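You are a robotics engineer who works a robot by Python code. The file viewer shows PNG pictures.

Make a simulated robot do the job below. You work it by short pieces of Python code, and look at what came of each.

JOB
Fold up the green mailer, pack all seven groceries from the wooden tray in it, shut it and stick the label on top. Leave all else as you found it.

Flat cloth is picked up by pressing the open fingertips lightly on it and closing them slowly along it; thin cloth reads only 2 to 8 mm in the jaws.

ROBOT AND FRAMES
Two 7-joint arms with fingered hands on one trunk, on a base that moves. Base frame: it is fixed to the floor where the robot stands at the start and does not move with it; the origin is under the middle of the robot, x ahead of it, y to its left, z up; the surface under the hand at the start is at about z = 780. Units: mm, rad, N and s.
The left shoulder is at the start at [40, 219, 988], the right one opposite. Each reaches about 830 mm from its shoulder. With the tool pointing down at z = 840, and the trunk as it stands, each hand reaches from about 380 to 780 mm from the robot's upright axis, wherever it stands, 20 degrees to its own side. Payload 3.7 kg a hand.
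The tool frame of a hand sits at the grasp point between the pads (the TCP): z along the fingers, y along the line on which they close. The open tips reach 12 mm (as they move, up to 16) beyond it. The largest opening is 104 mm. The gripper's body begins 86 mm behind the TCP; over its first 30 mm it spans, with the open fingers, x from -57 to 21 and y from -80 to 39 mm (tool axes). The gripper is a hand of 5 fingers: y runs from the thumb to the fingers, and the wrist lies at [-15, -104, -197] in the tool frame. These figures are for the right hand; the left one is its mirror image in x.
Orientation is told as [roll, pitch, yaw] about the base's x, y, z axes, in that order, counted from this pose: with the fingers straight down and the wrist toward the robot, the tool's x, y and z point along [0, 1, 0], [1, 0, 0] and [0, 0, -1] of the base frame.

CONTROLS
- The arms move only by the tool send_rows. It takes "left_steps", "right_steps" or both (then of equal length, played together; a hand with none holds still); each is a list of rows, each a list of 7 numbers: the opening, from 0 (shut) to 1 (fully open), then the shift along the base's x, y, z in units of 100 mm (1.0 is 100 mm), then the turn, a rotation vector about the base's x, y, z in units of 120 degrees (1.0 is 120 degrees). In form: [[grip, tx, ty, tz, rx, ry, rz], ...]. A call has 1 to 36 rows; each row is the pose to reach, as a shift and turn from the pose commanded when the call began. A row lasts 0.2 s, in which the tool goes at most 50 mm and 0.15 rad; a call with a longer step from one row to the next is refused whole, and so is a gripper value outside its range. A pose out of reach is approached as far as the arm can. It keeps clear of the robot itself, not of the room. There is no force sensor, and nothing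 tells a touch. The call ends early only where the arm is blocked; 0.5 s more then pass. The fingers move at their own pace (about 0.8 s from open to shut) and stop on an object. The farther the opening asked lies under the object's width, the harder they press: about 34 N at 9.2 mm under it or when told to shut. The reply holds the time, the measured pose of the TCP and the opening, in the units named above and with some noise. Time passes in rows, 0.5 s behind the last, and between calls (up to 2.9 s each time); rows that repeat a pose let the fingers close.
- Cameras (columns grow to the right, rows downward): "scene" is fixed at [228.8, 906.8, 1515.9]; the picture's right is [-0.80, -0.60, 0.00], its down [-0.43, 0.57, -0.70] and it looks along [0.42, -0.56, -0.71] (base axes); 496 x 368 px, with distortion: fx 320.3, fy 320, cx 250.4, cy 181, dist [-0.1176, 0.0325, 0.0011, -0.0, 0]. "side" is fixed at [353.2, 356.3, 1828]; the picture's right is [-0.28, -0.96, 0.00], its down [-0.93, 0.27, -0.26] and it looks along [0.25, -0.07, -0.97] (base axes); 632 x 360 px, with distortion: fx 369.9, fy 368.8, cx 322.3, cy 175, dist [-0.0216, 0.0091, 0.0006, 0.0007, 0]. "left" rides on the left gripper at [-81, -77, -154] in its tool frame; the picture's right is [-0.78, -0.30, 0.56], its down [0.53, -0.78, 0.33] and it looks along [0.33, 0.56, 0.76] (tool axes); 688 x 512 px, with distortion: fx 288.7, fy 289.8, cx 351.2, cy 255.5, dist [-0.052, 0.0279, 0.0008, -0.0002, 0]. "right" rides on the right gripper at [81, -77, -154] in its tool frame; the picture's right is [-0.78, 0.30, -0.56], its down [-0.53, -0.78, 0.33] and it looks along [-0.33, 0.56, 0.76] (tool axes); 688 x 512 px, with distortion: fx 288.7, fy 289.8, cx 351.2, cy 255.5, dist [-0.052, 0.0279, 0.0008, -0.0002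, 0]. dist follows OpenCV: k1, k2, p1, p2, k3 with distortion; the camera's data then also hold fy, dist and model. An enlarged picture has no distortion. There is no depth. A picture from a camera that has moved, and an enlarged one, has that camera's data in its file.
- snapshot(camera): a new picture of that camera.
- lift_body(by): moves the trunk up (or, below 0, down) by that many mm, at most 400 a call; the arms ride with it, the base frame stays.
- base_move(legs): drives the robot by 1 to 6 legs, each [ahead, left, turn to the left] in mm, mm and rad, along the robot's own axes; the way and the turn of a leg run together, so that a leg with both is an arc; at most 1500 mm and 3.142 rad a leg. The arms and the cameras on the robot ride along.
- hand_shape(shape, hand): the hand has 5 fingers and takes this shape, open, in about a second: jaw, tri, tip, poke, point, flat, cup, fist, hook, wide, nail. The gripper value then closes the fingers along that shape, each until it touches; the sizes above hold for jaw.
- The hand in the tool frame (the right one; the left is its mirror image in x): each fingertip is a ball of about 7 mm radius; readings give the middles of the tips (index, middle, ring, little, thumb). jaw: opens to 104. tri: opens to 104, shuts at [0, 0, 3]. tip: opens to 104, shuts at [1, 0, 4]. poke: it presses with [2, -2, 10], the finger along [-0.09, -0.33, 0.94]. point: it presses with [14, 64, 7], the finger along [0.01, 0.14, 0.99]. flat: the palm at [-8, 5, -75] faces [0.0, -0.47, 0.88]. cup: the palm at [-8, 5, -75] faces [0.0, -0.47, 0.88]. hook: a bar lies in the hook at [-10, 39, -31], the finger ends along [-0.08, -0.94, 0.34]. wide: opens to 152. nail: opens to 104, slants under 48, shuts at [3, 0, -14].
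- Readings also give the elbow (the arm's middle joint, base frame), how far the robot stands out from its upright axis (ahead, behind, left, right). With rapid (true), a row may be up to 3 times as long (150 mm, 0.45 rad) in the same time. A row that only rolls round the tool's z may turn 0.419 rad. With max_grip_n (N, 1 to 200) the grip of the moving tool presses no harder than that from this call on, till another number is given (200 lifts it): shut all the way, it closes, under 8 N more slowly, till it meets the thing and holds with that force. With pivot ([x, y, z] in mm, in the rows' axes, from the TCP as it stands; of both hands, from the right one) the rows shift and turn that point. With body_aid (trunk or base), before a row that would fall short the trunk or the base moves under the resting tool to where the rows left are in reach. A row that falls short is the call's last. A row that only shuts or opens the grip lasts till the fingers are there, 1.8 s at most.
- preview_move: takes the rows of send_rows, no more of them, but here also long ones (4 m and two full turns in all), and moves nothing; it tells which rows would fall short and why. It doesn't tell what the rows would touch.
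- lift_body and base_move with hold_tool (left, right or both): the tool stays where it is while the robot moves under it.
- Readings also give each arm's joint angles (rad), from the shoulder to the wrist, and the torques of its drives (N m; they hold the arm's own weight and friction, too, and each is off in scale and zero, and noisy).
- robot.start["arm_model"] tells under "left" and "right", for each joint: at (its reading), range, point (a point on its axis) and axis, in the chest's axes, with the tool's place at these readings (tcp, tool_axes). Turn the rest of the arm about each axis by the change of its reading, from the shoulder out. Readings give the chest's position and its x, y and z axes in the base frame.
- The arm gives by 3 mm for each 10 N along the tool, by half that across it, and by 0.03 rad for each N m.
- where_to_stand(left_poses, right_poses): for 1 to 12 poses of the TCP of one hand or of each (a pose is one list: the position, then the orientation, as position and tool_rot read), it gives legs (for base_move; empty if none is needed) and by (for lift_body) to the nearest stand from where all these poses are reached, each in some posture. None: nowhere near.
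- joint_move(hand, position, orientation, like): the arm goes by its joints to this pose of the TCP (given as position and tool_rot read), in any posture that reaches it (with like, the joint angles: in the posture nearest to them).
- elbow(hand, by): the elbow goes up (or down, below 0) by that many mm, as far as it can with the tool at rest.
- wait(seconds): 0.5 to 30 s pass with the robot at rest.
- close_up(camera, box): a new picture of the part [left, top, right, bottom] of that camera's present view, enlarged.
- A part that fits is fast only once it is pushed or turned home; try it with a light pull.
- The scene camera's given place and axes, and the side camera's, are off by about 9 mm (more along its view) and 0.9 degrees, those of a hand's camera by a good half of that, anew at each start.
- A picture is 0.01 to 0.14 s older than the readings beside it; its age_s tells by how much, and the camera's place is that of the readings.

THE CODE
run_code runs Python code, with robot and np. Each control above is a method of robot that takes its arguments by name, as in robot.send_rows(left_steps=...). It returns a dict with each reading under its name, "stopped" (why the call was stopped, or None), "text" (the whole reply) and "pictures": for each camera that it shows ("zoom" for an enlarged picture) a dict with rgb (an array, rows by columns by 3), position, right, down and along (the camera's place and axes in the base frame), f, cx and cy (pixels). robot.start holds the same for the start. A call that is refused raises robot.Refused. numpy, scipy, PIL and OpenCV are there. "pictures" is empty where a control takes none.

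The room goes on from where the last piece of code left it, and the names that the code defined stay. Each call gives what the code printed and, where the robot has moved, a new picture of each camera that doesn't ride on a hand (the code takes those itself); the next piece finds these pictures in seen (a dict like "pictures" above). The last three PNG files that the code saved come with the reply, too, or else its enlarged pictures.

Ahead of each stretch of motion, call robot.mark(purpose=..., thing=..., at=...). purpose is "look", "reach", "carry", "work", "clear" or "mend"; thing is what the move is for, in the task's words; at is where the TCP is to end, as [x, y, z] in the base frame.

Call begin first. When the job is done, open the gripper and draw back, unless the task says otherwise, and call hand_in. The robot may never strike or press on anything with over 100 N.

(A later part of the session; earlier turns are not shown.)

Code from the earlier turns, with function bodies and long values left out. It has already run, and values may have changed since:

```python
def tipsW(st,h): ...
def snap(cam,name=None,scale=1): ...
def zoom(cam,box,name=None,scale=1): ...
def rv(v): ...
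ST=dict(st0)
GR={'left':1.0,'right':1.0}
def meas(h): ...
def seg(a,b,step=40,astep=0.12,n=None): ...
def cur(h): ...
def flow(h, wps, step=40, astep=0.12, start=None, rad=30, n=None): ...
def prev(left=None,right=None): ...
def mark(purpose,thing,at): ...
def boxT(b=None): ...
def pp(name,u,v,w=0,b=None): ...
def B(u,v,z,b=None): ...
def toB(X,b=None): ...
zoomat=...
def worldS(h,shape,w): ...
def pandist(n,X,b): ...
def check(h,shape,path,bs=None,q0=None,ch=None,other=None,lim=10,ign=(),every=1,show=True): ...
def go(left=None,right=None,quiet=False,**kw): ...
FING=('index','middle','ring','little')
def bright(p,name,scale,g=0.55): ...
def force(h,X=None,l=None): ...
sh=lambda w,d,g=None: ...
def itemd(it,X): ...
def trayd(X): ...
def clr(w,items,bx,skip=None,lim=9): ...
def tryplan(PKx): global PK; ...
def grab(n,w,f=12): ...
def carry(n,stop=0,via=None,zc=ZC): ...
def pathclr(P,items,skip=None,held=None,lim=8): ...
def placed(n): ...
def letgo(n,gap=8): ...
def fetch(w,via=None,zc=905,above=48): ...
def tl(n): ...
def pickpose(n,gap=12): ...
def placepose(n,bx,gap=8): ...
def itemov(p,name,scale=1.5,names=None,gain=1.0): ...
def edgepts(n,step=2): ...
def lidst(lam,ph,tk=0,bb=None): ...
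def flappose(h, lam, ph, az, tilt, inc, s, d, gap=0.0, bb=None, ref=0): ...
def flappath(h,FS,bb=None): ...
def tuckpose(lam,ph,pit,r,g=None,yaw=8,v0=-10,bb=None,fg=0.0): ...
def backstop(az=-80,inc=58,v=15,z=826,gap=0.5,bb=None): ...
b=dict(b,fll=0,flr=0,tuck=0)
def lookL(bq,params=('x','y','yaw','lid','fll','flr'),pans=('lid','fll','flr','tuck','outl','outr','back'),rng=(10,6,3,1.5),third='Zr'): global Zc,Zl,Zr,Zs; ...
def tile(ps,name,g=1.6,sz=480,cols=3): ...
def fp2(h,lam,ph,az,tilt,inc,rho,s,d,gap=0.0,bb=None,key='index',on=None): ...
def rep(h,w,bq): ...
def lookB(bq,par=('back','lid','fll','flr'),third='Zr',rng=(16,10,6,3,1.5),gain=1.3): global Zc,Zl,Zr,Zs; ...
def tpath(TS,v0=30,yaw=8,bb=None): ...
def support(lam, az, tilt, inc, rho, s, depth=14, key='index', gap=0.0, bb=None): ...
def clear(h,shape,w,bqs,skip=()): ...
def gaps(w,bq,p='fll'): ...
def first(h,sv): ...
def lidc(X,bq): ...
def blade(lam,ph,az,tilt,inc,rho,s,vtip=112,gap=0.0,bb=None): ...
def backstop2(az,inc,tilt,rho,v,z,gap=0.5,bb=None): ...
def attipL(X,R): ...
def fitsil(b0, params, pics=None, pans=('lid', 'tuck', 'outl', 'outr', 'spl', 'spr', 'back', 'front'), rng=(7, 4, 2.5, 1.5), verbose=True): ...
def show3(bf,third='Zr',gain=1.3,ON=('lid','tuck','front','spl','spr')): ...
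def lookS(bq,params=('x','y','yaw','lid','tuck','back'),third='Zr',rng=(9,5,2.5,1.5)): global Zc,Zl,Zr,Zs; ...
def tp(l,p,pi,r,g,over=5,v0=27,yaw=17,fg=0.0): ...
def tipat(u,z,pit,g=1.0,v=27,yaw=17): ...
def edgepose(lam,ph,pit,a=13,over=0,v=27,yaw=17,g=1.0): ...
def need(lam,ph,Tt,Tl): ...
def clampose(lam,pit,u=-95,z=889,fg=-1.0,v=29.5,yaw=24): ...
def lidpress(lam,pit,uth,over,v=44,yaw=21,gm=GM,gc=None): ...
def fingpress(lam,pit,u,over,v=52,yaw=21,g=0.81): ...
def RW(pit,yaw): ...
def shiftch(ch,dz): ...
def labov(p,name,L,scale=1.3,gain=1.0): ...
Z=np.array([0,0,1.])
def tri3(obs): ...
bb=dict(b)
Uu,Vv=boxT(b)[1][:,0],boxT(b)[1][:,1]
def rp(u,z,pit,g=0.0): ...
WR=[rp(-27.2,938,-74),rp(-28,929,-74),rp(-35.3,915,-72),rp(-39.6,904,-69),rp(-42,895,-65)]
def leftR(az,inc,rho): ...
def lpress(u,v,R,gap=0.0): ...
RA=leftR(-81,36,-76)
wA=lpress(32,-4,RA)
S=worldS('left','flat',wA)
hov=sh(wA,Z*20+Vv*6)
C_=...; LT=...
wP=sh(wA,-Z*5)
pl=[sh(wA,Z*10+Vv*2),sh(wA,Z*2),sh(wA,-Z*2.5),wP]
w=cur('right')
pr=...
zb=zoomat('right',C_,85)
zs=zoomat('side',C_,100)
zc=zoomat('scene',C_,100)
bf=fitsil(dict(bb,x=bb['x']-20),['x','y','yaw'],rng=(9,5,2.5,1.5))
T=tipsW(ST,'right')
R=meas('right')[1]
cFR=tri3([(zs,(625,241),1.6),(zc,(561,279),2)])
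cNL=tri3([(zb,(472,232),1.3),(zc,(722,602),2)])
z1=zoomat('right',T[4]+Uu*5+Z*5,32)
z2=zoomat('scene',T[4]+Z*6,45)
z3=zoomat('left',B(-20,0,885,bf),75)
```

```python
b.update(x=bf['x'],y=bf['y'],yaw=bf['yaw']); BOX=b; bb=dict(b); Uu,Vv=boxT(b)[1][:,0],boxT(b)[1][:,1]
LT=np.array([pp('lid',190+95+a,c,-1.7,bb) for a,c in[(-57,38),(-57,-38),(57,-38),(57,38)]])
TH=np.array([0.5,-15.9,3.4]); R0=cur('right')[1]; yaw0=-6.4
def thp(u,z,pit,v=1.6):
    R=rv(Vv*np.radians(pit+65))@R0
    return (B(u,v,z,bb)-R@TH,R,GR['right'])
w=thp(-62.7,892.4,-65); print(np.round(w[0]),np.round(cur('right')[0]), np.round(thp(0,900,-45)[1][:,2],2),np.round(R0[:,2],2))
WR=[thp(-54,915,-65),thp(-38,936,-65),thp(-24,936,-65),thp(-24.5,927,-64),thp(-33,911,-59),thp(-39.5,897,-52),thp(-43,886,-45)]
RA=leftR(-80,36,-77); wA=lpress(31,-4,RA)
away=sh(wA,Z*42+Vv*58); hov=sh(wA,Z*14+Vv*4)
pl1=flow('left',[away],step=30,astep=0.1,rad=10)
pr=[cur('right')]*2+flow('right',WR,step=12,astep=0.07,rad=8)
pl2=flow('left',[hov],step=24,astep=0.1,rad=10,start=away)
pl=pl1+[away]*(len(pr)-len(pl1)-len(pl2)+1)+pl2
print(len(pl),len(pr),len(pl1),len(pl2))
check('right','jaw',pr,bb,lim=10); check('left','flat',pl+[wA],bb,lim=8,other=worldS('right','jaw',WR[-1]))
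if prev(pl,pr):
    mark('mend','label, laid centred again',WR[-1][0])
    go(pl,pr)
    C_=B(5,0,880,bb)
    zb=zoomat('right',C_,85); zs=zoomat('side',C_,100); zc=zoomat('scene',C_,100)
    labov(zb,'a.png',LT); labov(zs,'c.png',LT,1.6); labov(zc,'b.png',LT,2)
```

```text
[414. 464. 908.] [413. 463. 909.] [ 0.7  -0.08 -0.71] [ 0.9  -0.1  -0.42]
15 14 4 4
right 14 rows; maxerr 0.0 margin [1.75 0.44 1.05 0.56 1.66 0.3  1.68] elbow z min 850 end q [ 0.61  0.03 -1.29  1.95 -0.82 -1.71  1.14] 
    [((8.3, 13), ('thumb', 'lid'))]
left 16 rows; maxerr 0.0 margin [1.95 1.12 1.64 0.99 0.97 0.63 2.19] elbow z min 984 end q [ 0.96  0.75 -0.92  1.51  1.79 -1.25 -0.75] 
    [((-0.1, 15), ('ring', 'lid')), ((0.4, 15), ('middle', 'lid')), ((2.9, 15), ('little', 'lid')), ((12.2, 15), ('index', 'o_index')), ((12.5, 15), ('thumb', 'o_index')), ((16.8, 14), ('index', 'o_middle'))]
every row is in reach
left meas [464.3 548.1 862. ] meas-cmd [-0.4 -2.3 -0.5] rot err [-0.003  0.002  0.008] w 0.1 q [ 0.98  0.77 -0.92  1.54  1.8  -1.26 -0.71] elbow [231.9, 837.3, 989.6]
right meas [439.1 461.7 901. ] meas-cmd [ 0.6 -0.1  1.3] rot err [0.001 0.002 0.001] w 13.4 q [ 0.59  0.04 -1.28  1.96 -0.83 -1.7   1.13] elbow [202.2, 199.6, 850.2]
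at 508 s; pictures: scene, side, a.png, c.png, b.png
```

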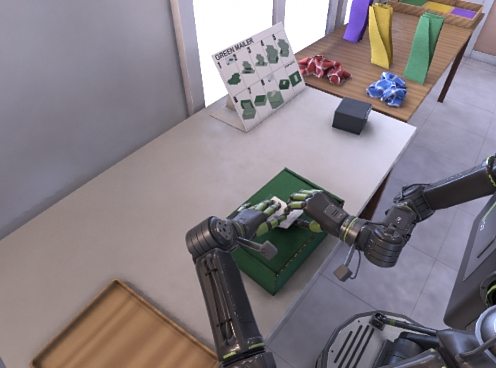

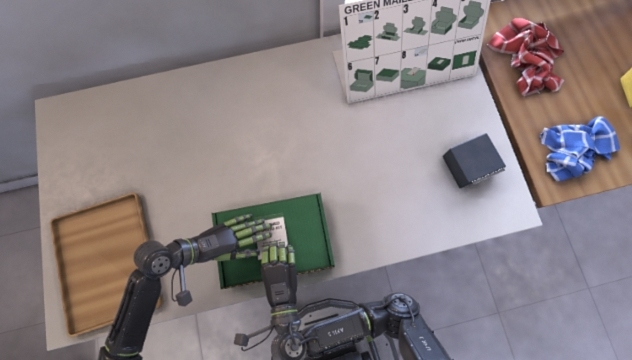

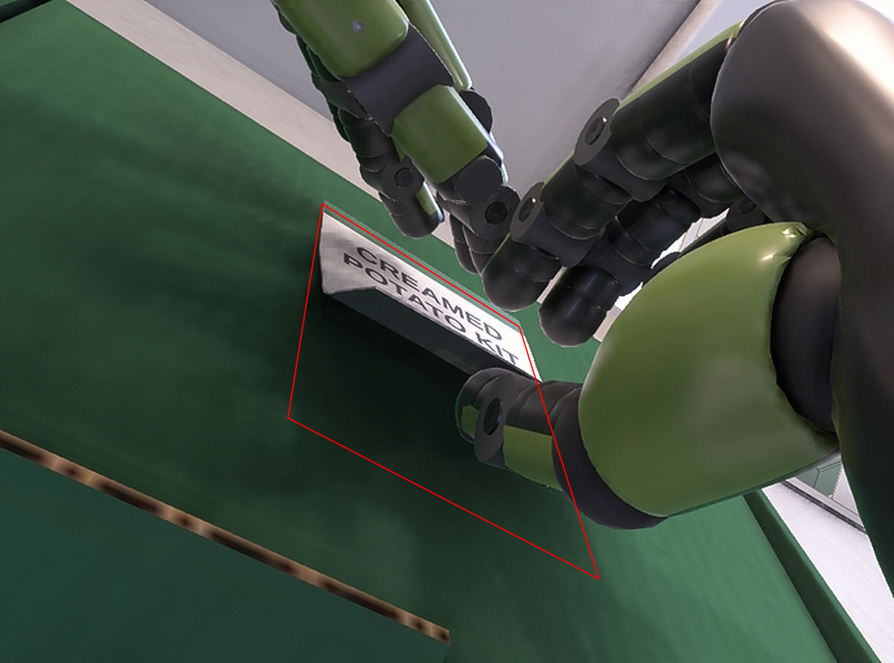

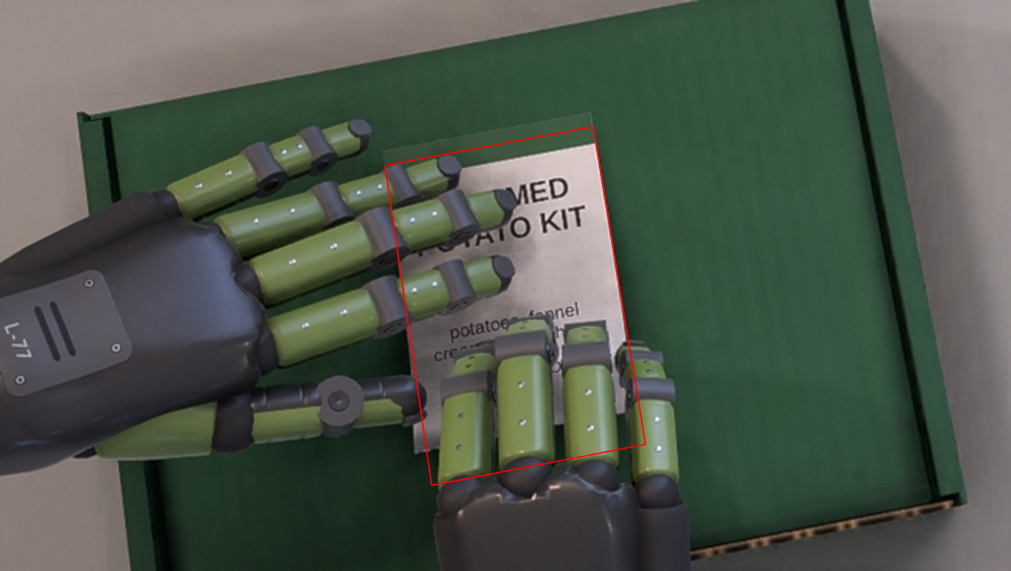

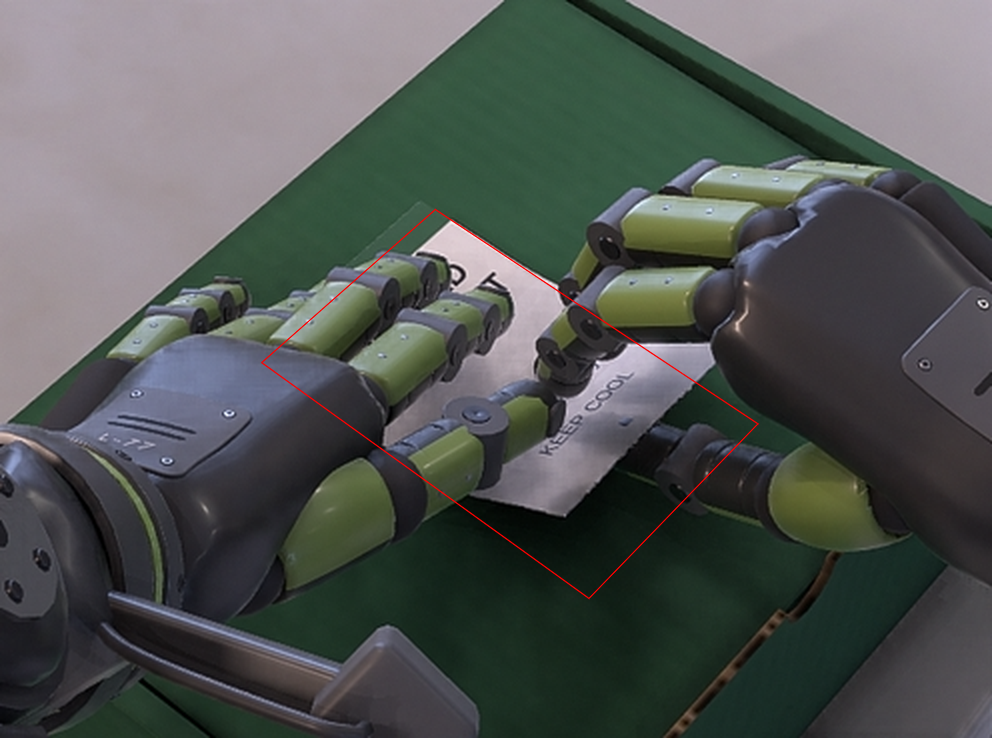

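```python
wR=sh(cur('right'),-Uu*4.5)
for az,inc,rho in[(-86,46,-78),(-86,46,-84),(-88,44,-82)]:
    RA=leftR(az,inc,rho); wA=lpress(30,-1,RA); S=worldS('left','flat',wA)
    print({k:np.round(toB(S[k][-1,:3],bb)).tolist() for k in list(FING)+['thumb']},[round(float((pandist('lid',S[k][:,:3],bb)-S[k][:,3]).min()),1) for k in list(FING)+['thumb','palm']])
    check('left','flat',[wA,sh(wA,-Z*10)],bb,lim=8,other=worldS('right','jaw',wR),ign=['lid'])
RA=leftR(-86,46,-80); wA=lpress(30,-1,RA)
pl=flow('left',[sh(wA,Z*7)],step=20,astep=0.09,rad=4)+[sh(wA,Z*c) for c in(1,-4,-9,-14,-14,-14)]
pr=seg(cur('right'),wR,n=2)
mark('work','label, pressed on the lid',wA[0])
go(pl,pr)
print(force('left',tipsW(ST,'left')[1]),np.round([toB(t,bb) for t in tipsW(ST,'left')],1).tolist(),force('right',tipsW(ST,'right')[4]))
zb=zoomat('right',C_,85); zs=zoomat('side',C_,100); zc=zoomat('scene',C_,100)
labov(zb,'a.png',LT); labov(zs,'c.png',LT,1.6); labov(zc,'b.png',LT,2)
```

```text
{'index': [6.0, 2.0, 890.0], 'middle': [30.0, -1.0, 881.0], 'ring': [51.0, 11.0, 883.0], 'little': [68.0, 39.0, 892.0], 'thumb': [-28.0, 38.0, 916.0]} [9.9, -0.0, 1.7, 9.5, 36.4, 53.4]
left 2 rows; maxerr 0.0 margin [1.86 1.08 1.56 1.07 1.14 0.59 2.23] elbow z min 1005 end q [ 1.1   0.68 -1.01  1.43  1.71 -1.41 -0.77] 
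    [((15.5, 0), ('thumb', 'o_index')), ((17.8, 0), ('index', 'o_index'))]
{'index': [5.0, 4.0, 888.0], 'middle': [30.0, -1.0, 881.0], 'ring': [51.0, 10.0, 885.0], 'little': [70.0, 36.0, 895.0], 'thumb': [-28.0, 42.0, 912.0]} [8.2, -0.0, 3.3, 12.5, 32.4, 55.4]
left 2 rows; maxerr 0.0 margin [1.85 1.07 1.56 1.09 1.15 0.59 2.12] elbow z min 1005 end q [ 1.1   0.67 -1.    1.42  1.7  -1.4  -0.88] 
    [((18.6, 0), ('index', 'o_index')), ((20.0, 0), ('thumb', 'o_index'))]
{'index': [6.0, 5.0, 889.0], 'middle': [30.0, -1.0, 881.0], 'ring': [52.0, 10.0, 884.0], 'little': [71.0, 36.0, 892.0], 'thumb': [-27.0, 44.0, 912.0]} [8.6, -0.0, 2.4, 10.2, 32.1, 51.6]
left 2 rows; maxerr 0.0 margin [1.86 1.06 1.58 1.13 1.12 0.58 2.08] elbow z min 1002 end q [ 1.09  0.66 -0.99  1.38  1.74 -1.41 -0.92] 
    [((19.5, 0), ('index', 'o_index')), ((21.8, 0), ('thumb', 'o_index'))]
left meas [478.8 558.3 856.4] meas-cmd [0.4 0.1 5.7] rot err [-0.028 -0.013  0.003] w 0.1 q [ 1.08  0.68 -0.98  1.44  1.71 -1.39 -0.82] elbow [259.7, 815.9, 1002.7]
right meas [433.8 463.  901. ] meas-cmd [-0.2  0.8  1.3] rot err [0.001 0.002 0.001] w 14.5 q [ 0.59  0.03 -1.29  1.97 -0.84 -1.71  1.12] elbow [201.7, 201.9, 854.1]
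[ 0.6 -2.1 -6.7] [[7.1, 6.1, 883.1], [29.9, -3.0, 879.8], [52.8, 13.1, 881.9], [69.2, 38.5, 888.1], [-26.1, 39.8, 908.2]] [-1.5 -0.3  0.7]
at 510 s; pictures: scene, side, a.png, c.png, b.png
```

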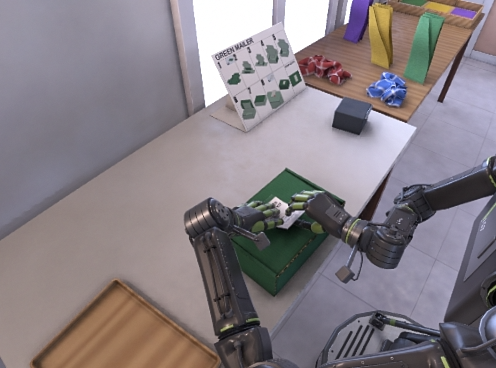

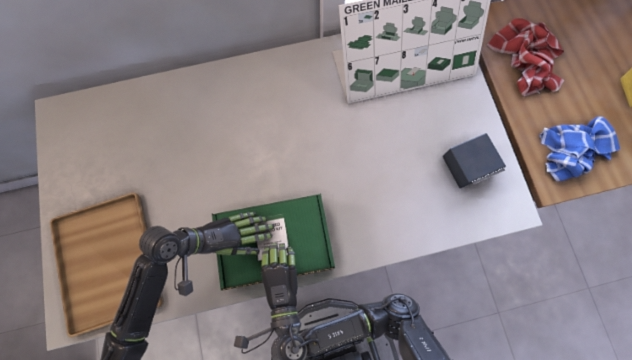

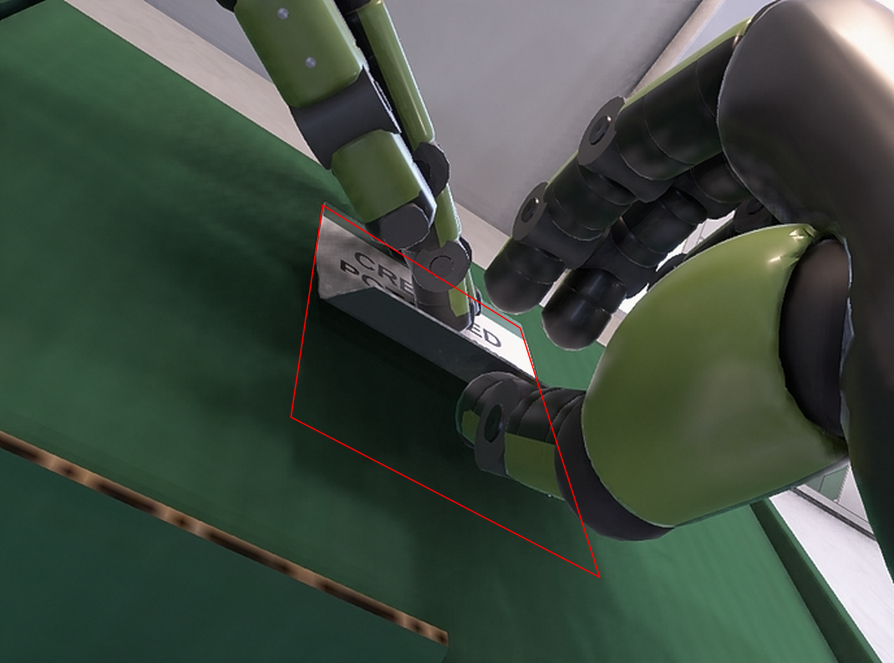

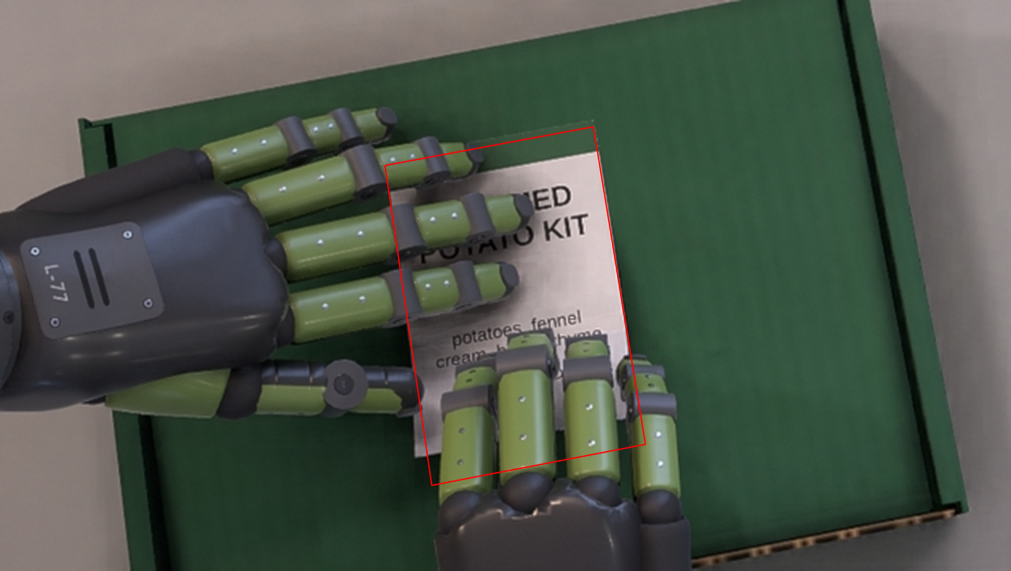

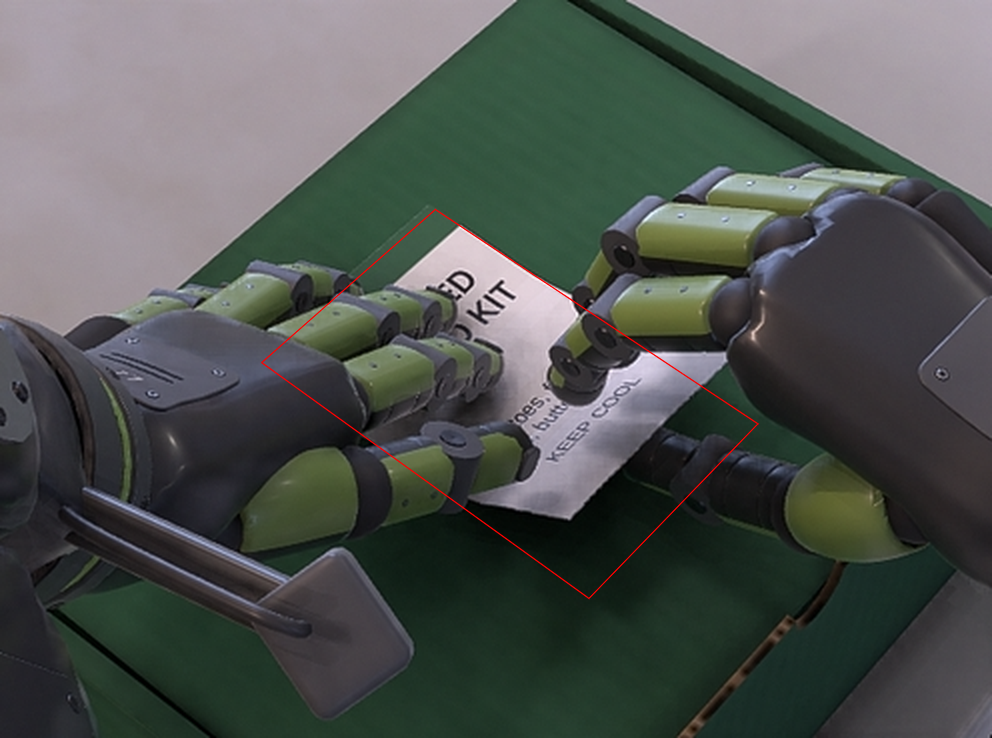

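```python
w=cur('right')
mark('clear','label',w[0]-Uu*40)
go(None,[sh(w,-Uu*a) for a in(3,7,11)])
print(force('left',tipsW(ST,'left')[1]),force('right',tipsW(ST,'right')[4]),np.round(toB(tipsW(ST,'right')[4],bb),1))
zb=zoomat('right',C_,85); zs=zoomat('side',C_,100); zc=zoomat('scene',C_,100)
labov(zb,'a.png',LT); labov(zs,'c.png',LT,1.6); labov(zc,'b.png',LT,2)
```

```text
right meas [422.7 463.4 901.1] meas-cmd [-0.4  0.1  1.4] rot err [0.001 0.002 0.001] w 14.5 q [ 0.59  0.03 -1.32  2.   -0.85 -1.74  1.12] elbow [200.3, 200.1, 852.2]
[ 0.3 -1.2 -9.2] [-1.1 -0.2  0.3] [-59.1   1.  887.9]
at 511 s; pictures: scene, side, a.png, c.png, b.png
```

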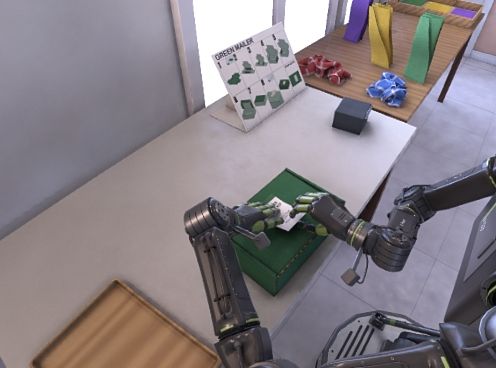

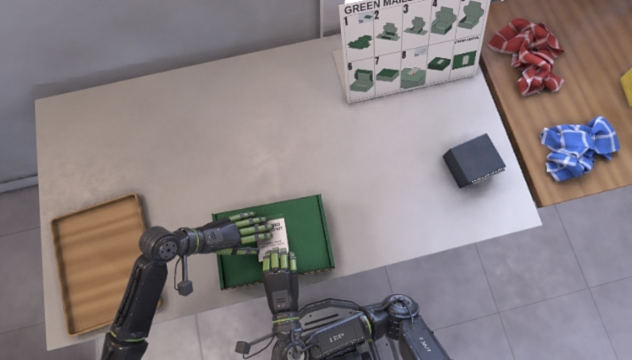

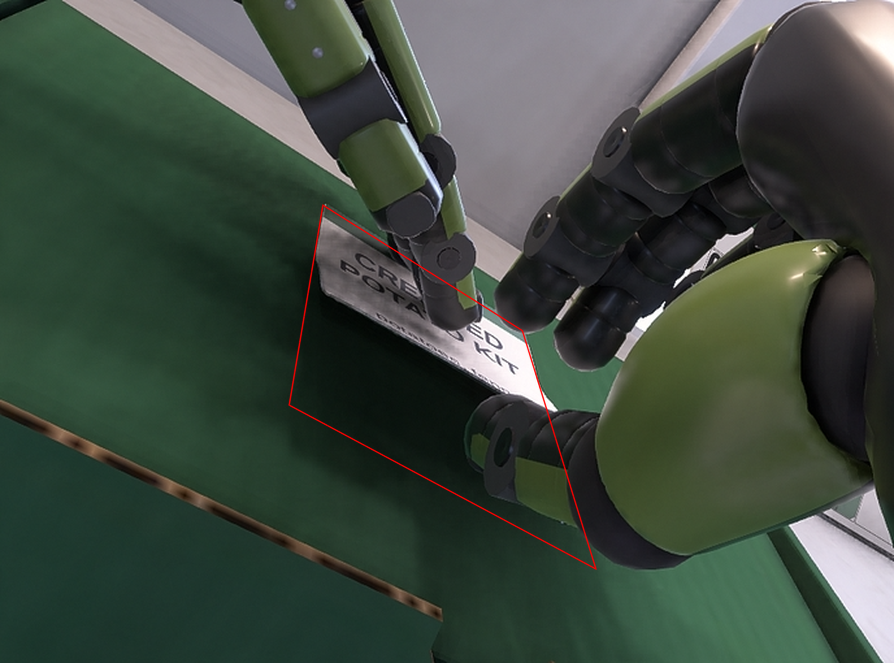

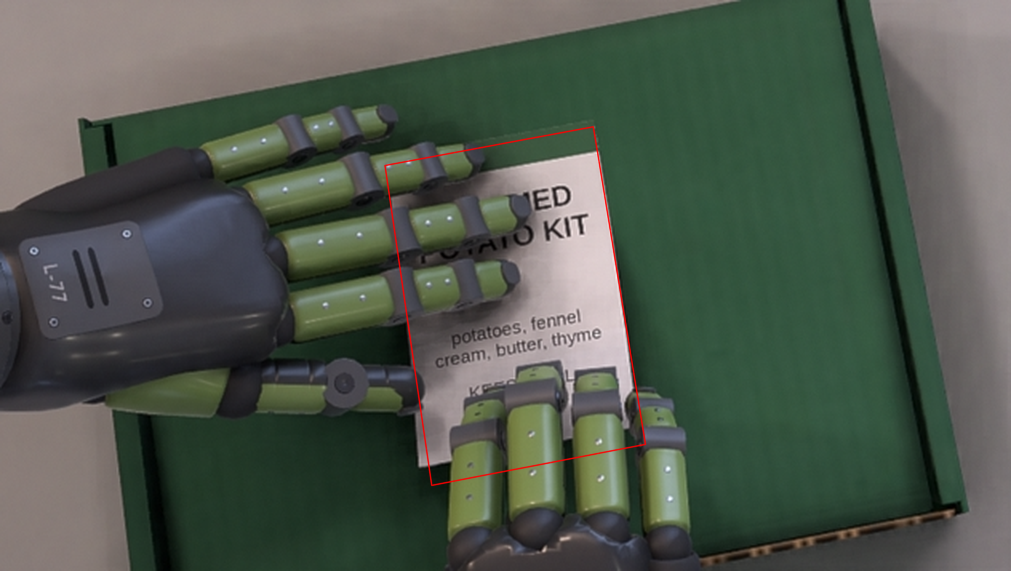

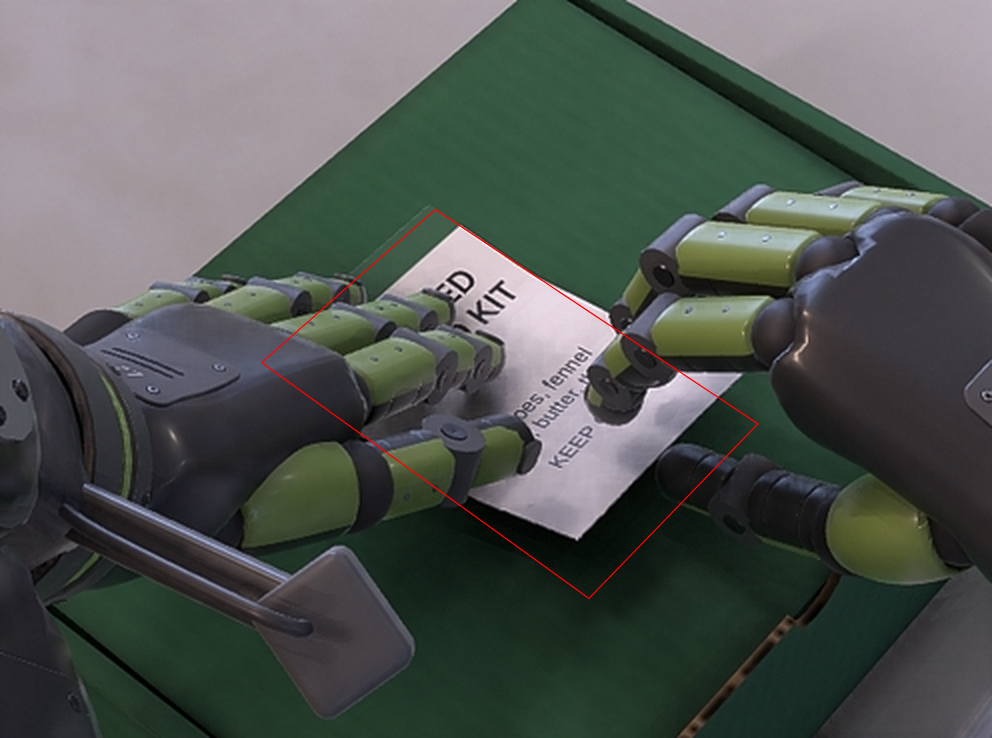

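```python
w=cur('right'); Rrest=RW(-45,-4)
rest=(np.array([440,170,960.]),Rrest,0.6)
pr=[sh(w,-Uu*7+Z*1),sh(w,-Uu*16+Z*5)]
pr+=flow('right',[sh(pr[-1],-Uu*6+Z*45-Vv*25),(np.array([450,320,975.]),Rrest,0.6),(np.array([470,150,960.]),Rrest,1.0)],step=40,astep=0.1,rad=30,start=pr[-1])
wl=cur('left'); pl=[wl]*4+[sh(wl,Uu*a) for a in(4,9,14,18)]
check('right','jaw',pr,bb,lim=10,other=worldS('left','flat',wl)); print(len(pr))
if prev(pl,pr):
    mark('clear','label',pr[-1][0])
    go(pl,pr)
    Zr=snap('right'); Zl=snap('left'); Zc=zoom('scene',[170,120,400,330]); Zs=zoom('side',[170,140,400,340])
    bf=fitsil(bb,['x','y','yaw'],rng=(14,9,5,2.5,1.5))
    print(force('left',tipsW(ST,'left')[1]),np.round([toB(t,bf) for t in tipsW(ST,'left')],1).tolist())
    LT=np.array([pp('lid',190+95+a,c,-1.7,bf) for a,c in[(-57,38),(-57,-38),(57,-38),(57,38)]])
    zb=zoomat('left',C_,85); zs=zoomat('side',C_,100); zc=zoomat('scene',C_,100)
    labov(zb,'a.png',LT); labov(zs,'c.png',LT,1.6); labov(zc,'b.png',LT,2)
```

```text
right 12 rows; maxerr 0.0 margin [1.52 0.42 1.22 0.05 1.98 0.16 1.71] elbow z min 849 end q [ 0.37  1.11 -0.61  2.42 -0.18 -1.13  1.29] 
    [((22.0, 0), ('index', 'o_thumb'))]
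12
every row is in reach
left meas [494.2 553.7 856.5] meas-cmd [-2.2 -2.8  5.8] rot err [-0.037 -0.018 -0.01 ] w 0.1 q [ 1.1   0.64 -0.98  1.34  1.72 -1.41 -0.87] elbow [265.3, 805.5, 1003.4]
right meas [471.3 150.8 958.6] meas-cmd [ 1.3  0.8 -1.4] rot err [-0.002  0.002 -0.006] w 96.5 q [ 0.33  1.07 -0.56  2.42 -0.18 -1.13  1.24] elbow [87.2, -80.4, 965.6]
689 pts, med res 0.59 {'x': 470.1, 'y': 457.7, 'yaw': -5.5} lambda 91.9
[ 3.7 -1.9 -9.8] [[23.8, 3.2, 884.0], [47.3, -4.1, 878.0], [67.3, 10.1, 878.7], [86.3, 35.0, 889.2], [-9.1, 37.5, 908.6]]
at 518 s; pictures: scene, side, a.png, c.png, b.png
```

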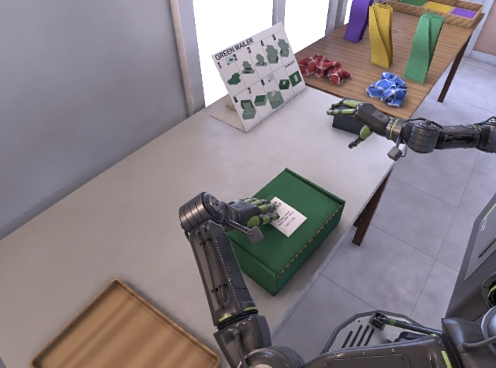

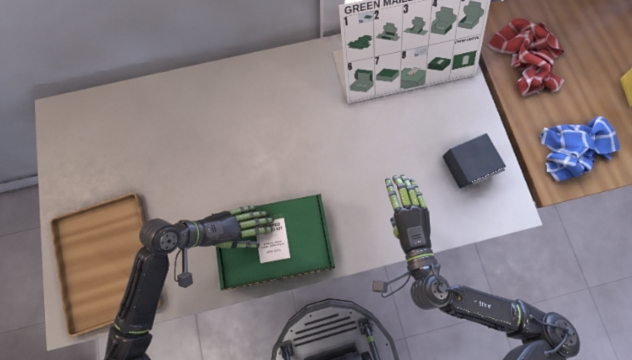

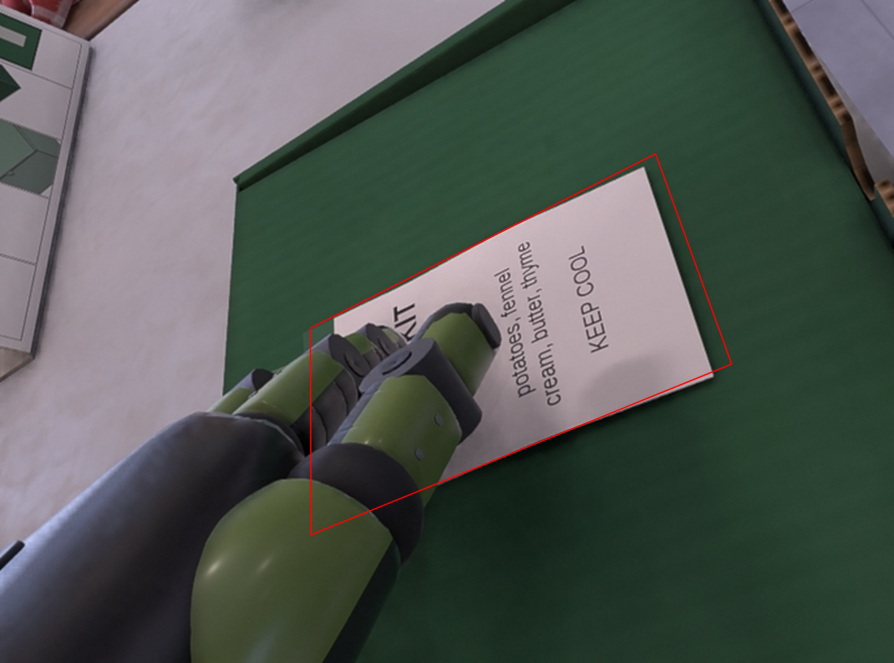

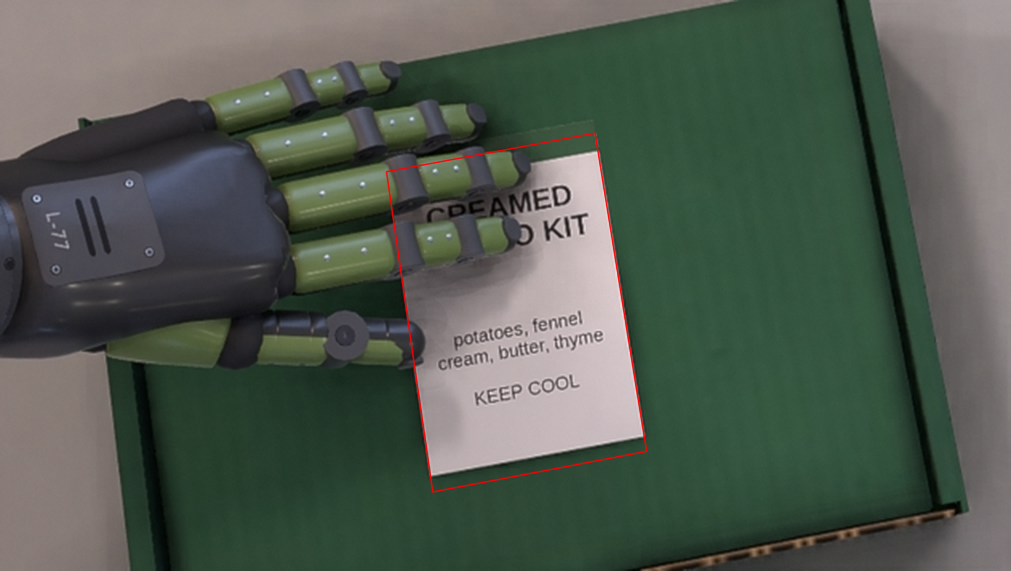

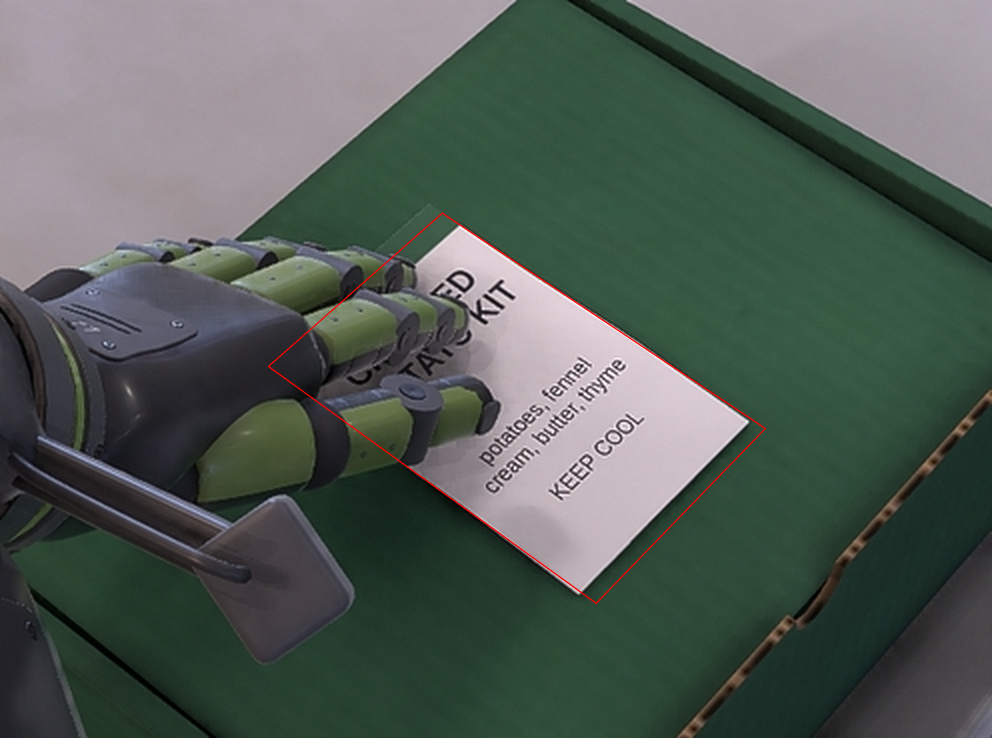

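```python
wl=cur('left')
pl=[sh(wl,-Uu*a-Z*(a*0.043)) for a in(5,13,23,34,45,56,67,78,88,95,98,98)]
check('left','flat',pl,bf,lim=12,ign=[(k,'lid') for k in FING])
mark('work','label, smoothed down',pl[-1][0])
go(pl,None)
Zr=snap('right'); Zl=snap('left'); Zc=zoom('scene',[170,120,400,330]); Zs=zoom('side',[170,140,400,340])
bf=fitsil(bf,['x','y','yaw'],rng=(14,9,5,2.5,1.5))
print(force('left',tipsW(ST,'left')[1]),np.round([toB(t,bf) for t in tipsW(ST,'left')],1).tolist())
zb=zoomat('left',C_,85); zs=zoomat('side',C_,100); zc=zoomat('scene',C_,100)
bright(zb,'a.png',1.3); bright(zs,'c.png',1.6); bright(zc,'b.png',2)
```

```text
left 12 rows; maxerr 0.0 margin [1.86 1.04 1.56 0.72 1.16 0.59 2.15] elbow z min 998 end q [ 0.96  0.87 -0.98  1.79  1.7  -1.32 -0.67] 
    [((3.9, 0), ('little', 'back'))]
left meas [401.3 563.4 853.1] meas-cmd [ 2.5 -2.3  6.6] rot err [-0.035 -0.017  0.016] w 0.1 q [ 0.95  0.89 -0.96  1.81  1.72 -1.28 -0.66] elbow [206.0, 864.0, 999.6]
735 pts, med res 0.41 {'x': 469.6, 'y': 457.6, 'yaw': -5.3} lambda 91.9
[-3.3  1.  -8.9] [[-66.6, 4.6, 880.6], [-43.8, -1.3, 874.0], [-23.8, 10.2, 875.9], [-4.8, 37.7, 885.6], [-100.2, 38.2, 905.2]]
at 524 s; pictures: scene, side, a.png, c.png, b.png
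```

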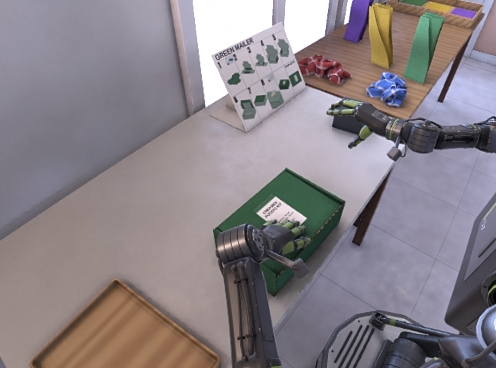

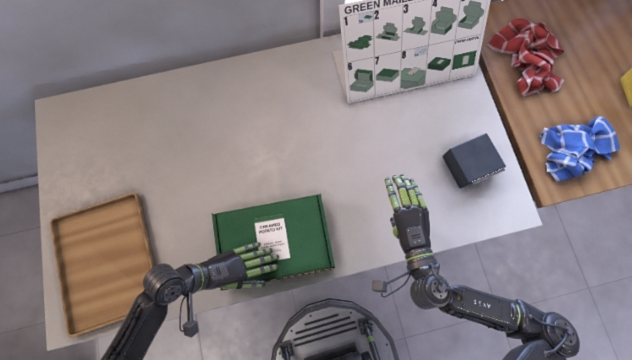

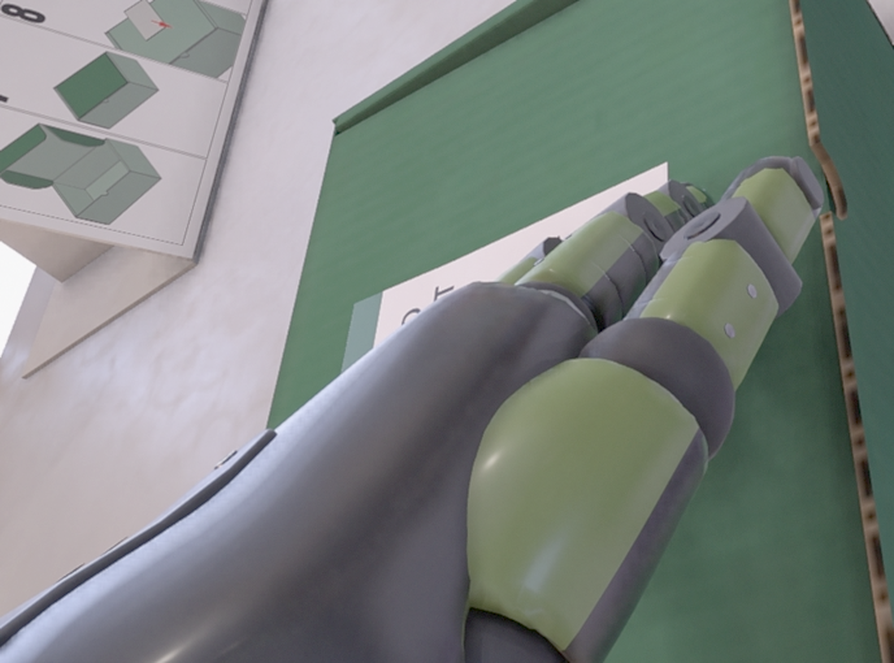

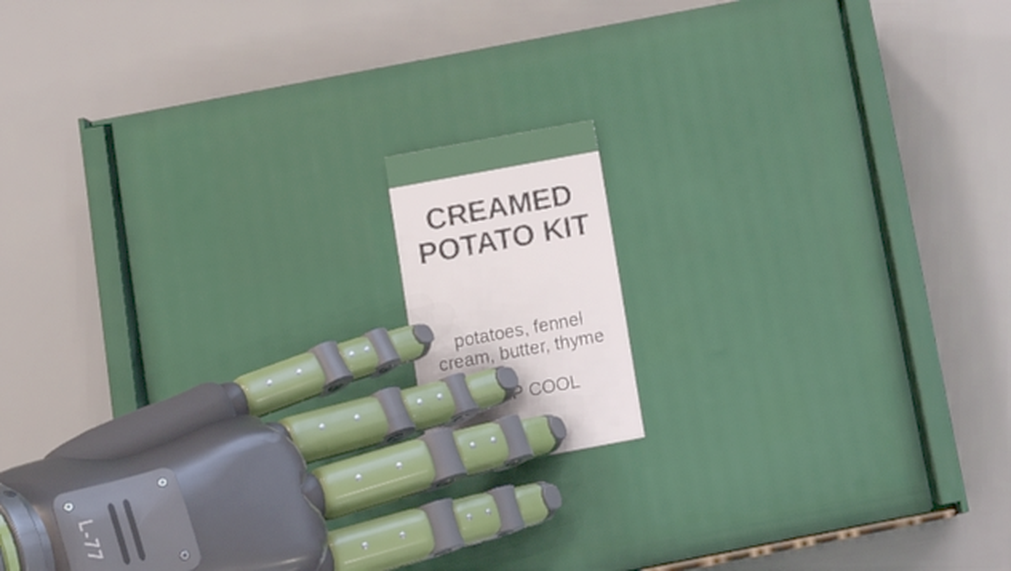

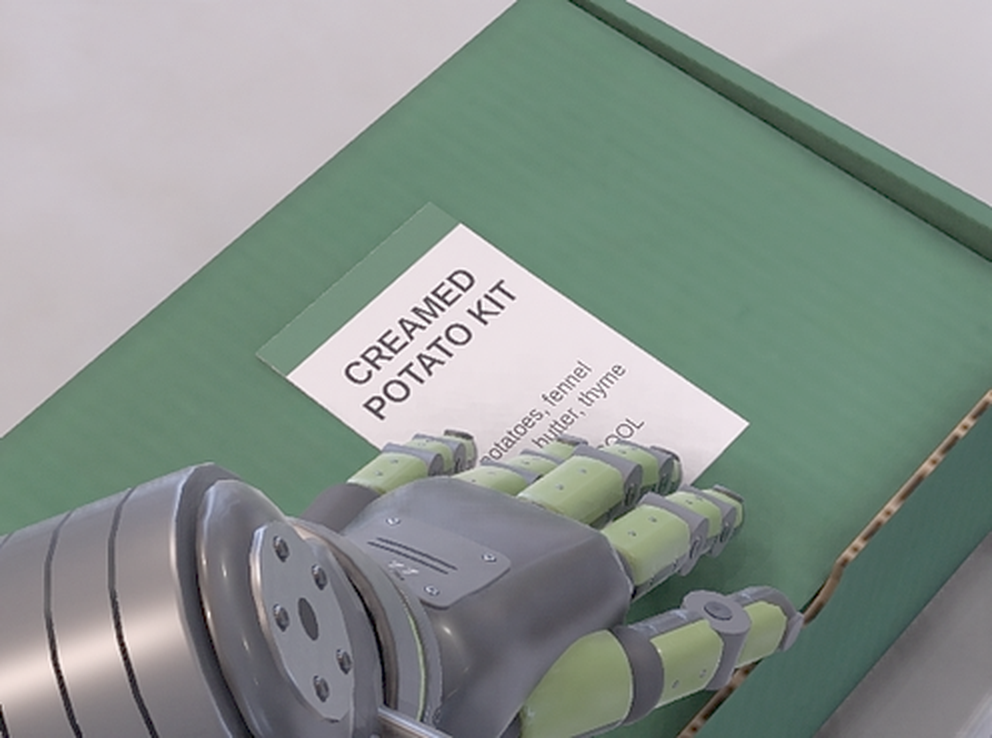

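```python
wl=cur('left')
pl=[sh(wl,Uu*a+Z*(a*0.043-d)-Vv*s) for a,d,s in[(0,3,0),(2,5,1),(10,5,3),(20,5,5),(30,5,6),(40,5,6),(50,5,6),(60,5,6),(70,5,6),(80,5,6),(90,5,6),(98,5,6),(101,5,6)]]
e=pl[-1]; up=[sh(e,Z*9),sh(e,Z*26)]
out=flow('left',[sh(e,Z*75+Vv*30-Uu*10),sh(e,Z*125+Vv*215-Uu*45)],step=40,astep=0.1,rad=40,start=up[-1])
check('left','flat',pl+up+out,bf,lim=12,ign=[(k,'lid') for k in FING])
if prev(pl+up+out,None):
    mark('work','label, smoothed down',e[0])
    go(pl,None); print(force('left',tipsW(ST,'left')[1]),np.round([toB(t,bf) for t in tipsW(ST,'left')],1).tolist())
    mark('clear','label',out[-1][0])
    go(up+out,None)
    Zr=snap('right'); Zl=snap('left'); Zc=zoom('scene',[170,120,400,330]); Zs=zoom('side',[170,140,400,340])
    bf=fitsil(bf,['x','y','yaw','front','back'],rng=(14,9,5,2.5,1.5))
    zb=zoomat('right',C_,80); zs=zoomat('side',C_,135); zc=zoomat('scene',C_,150)
    bright(zb,'a.png',1.3); bright(zs,'c.png',1.6); bright(zc,'b.png',2)
```

```text
left 23 rows; maxerr 0.0 margin [1.66 1.01 1.55 0.72 0.99 0.16 1.85] elbow z min 996 end q [ 1.31  0.93 -0.88  1.11  1.87 -1.84 -1.15] 
    [((-5.4, 12), ('little', 'back')), ((10.2, 2), ('thumb', 'front'))]
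every row is in reach
left meas [497.8 546.  855.4] meas-cmd [-1.  -4.2  9.6] rot err [-0.051 -0.023 -0.018] w 0.1 q [ 1.09  0.61 -0.97  1.32  1.71 -1.4  -0.89] elbow [267.3, 800.2, 998.0]
[  6.2  -0.9 -13.7] [[27.7, -3.7, 884.3], [50.9, -11.3, 877.7], [71.6, 2.1, 878.6], [90.5, 27.3, 889.4], [-5.0, 31.3, 908.2]]
left meas [474.  769.2 971.1] meas-cmd [-0.2  0.7  0.3] rot err [ 0.001 -0.001  0.004] w 0.1 q [ 1.31  0.94 -0.87  1.13  1.87 -1.84 -1.14] elbow [221.0, 877.7, 1072.6]
919 pts, med res 0.4 {'x': 471.8, 'y': 457.4, 'yaw': -5.3, 'front': 89.2, 'back': 86.5} lambda 87.9
at 536 s; pictures: scene, side, a.png, c.png, b.png
```

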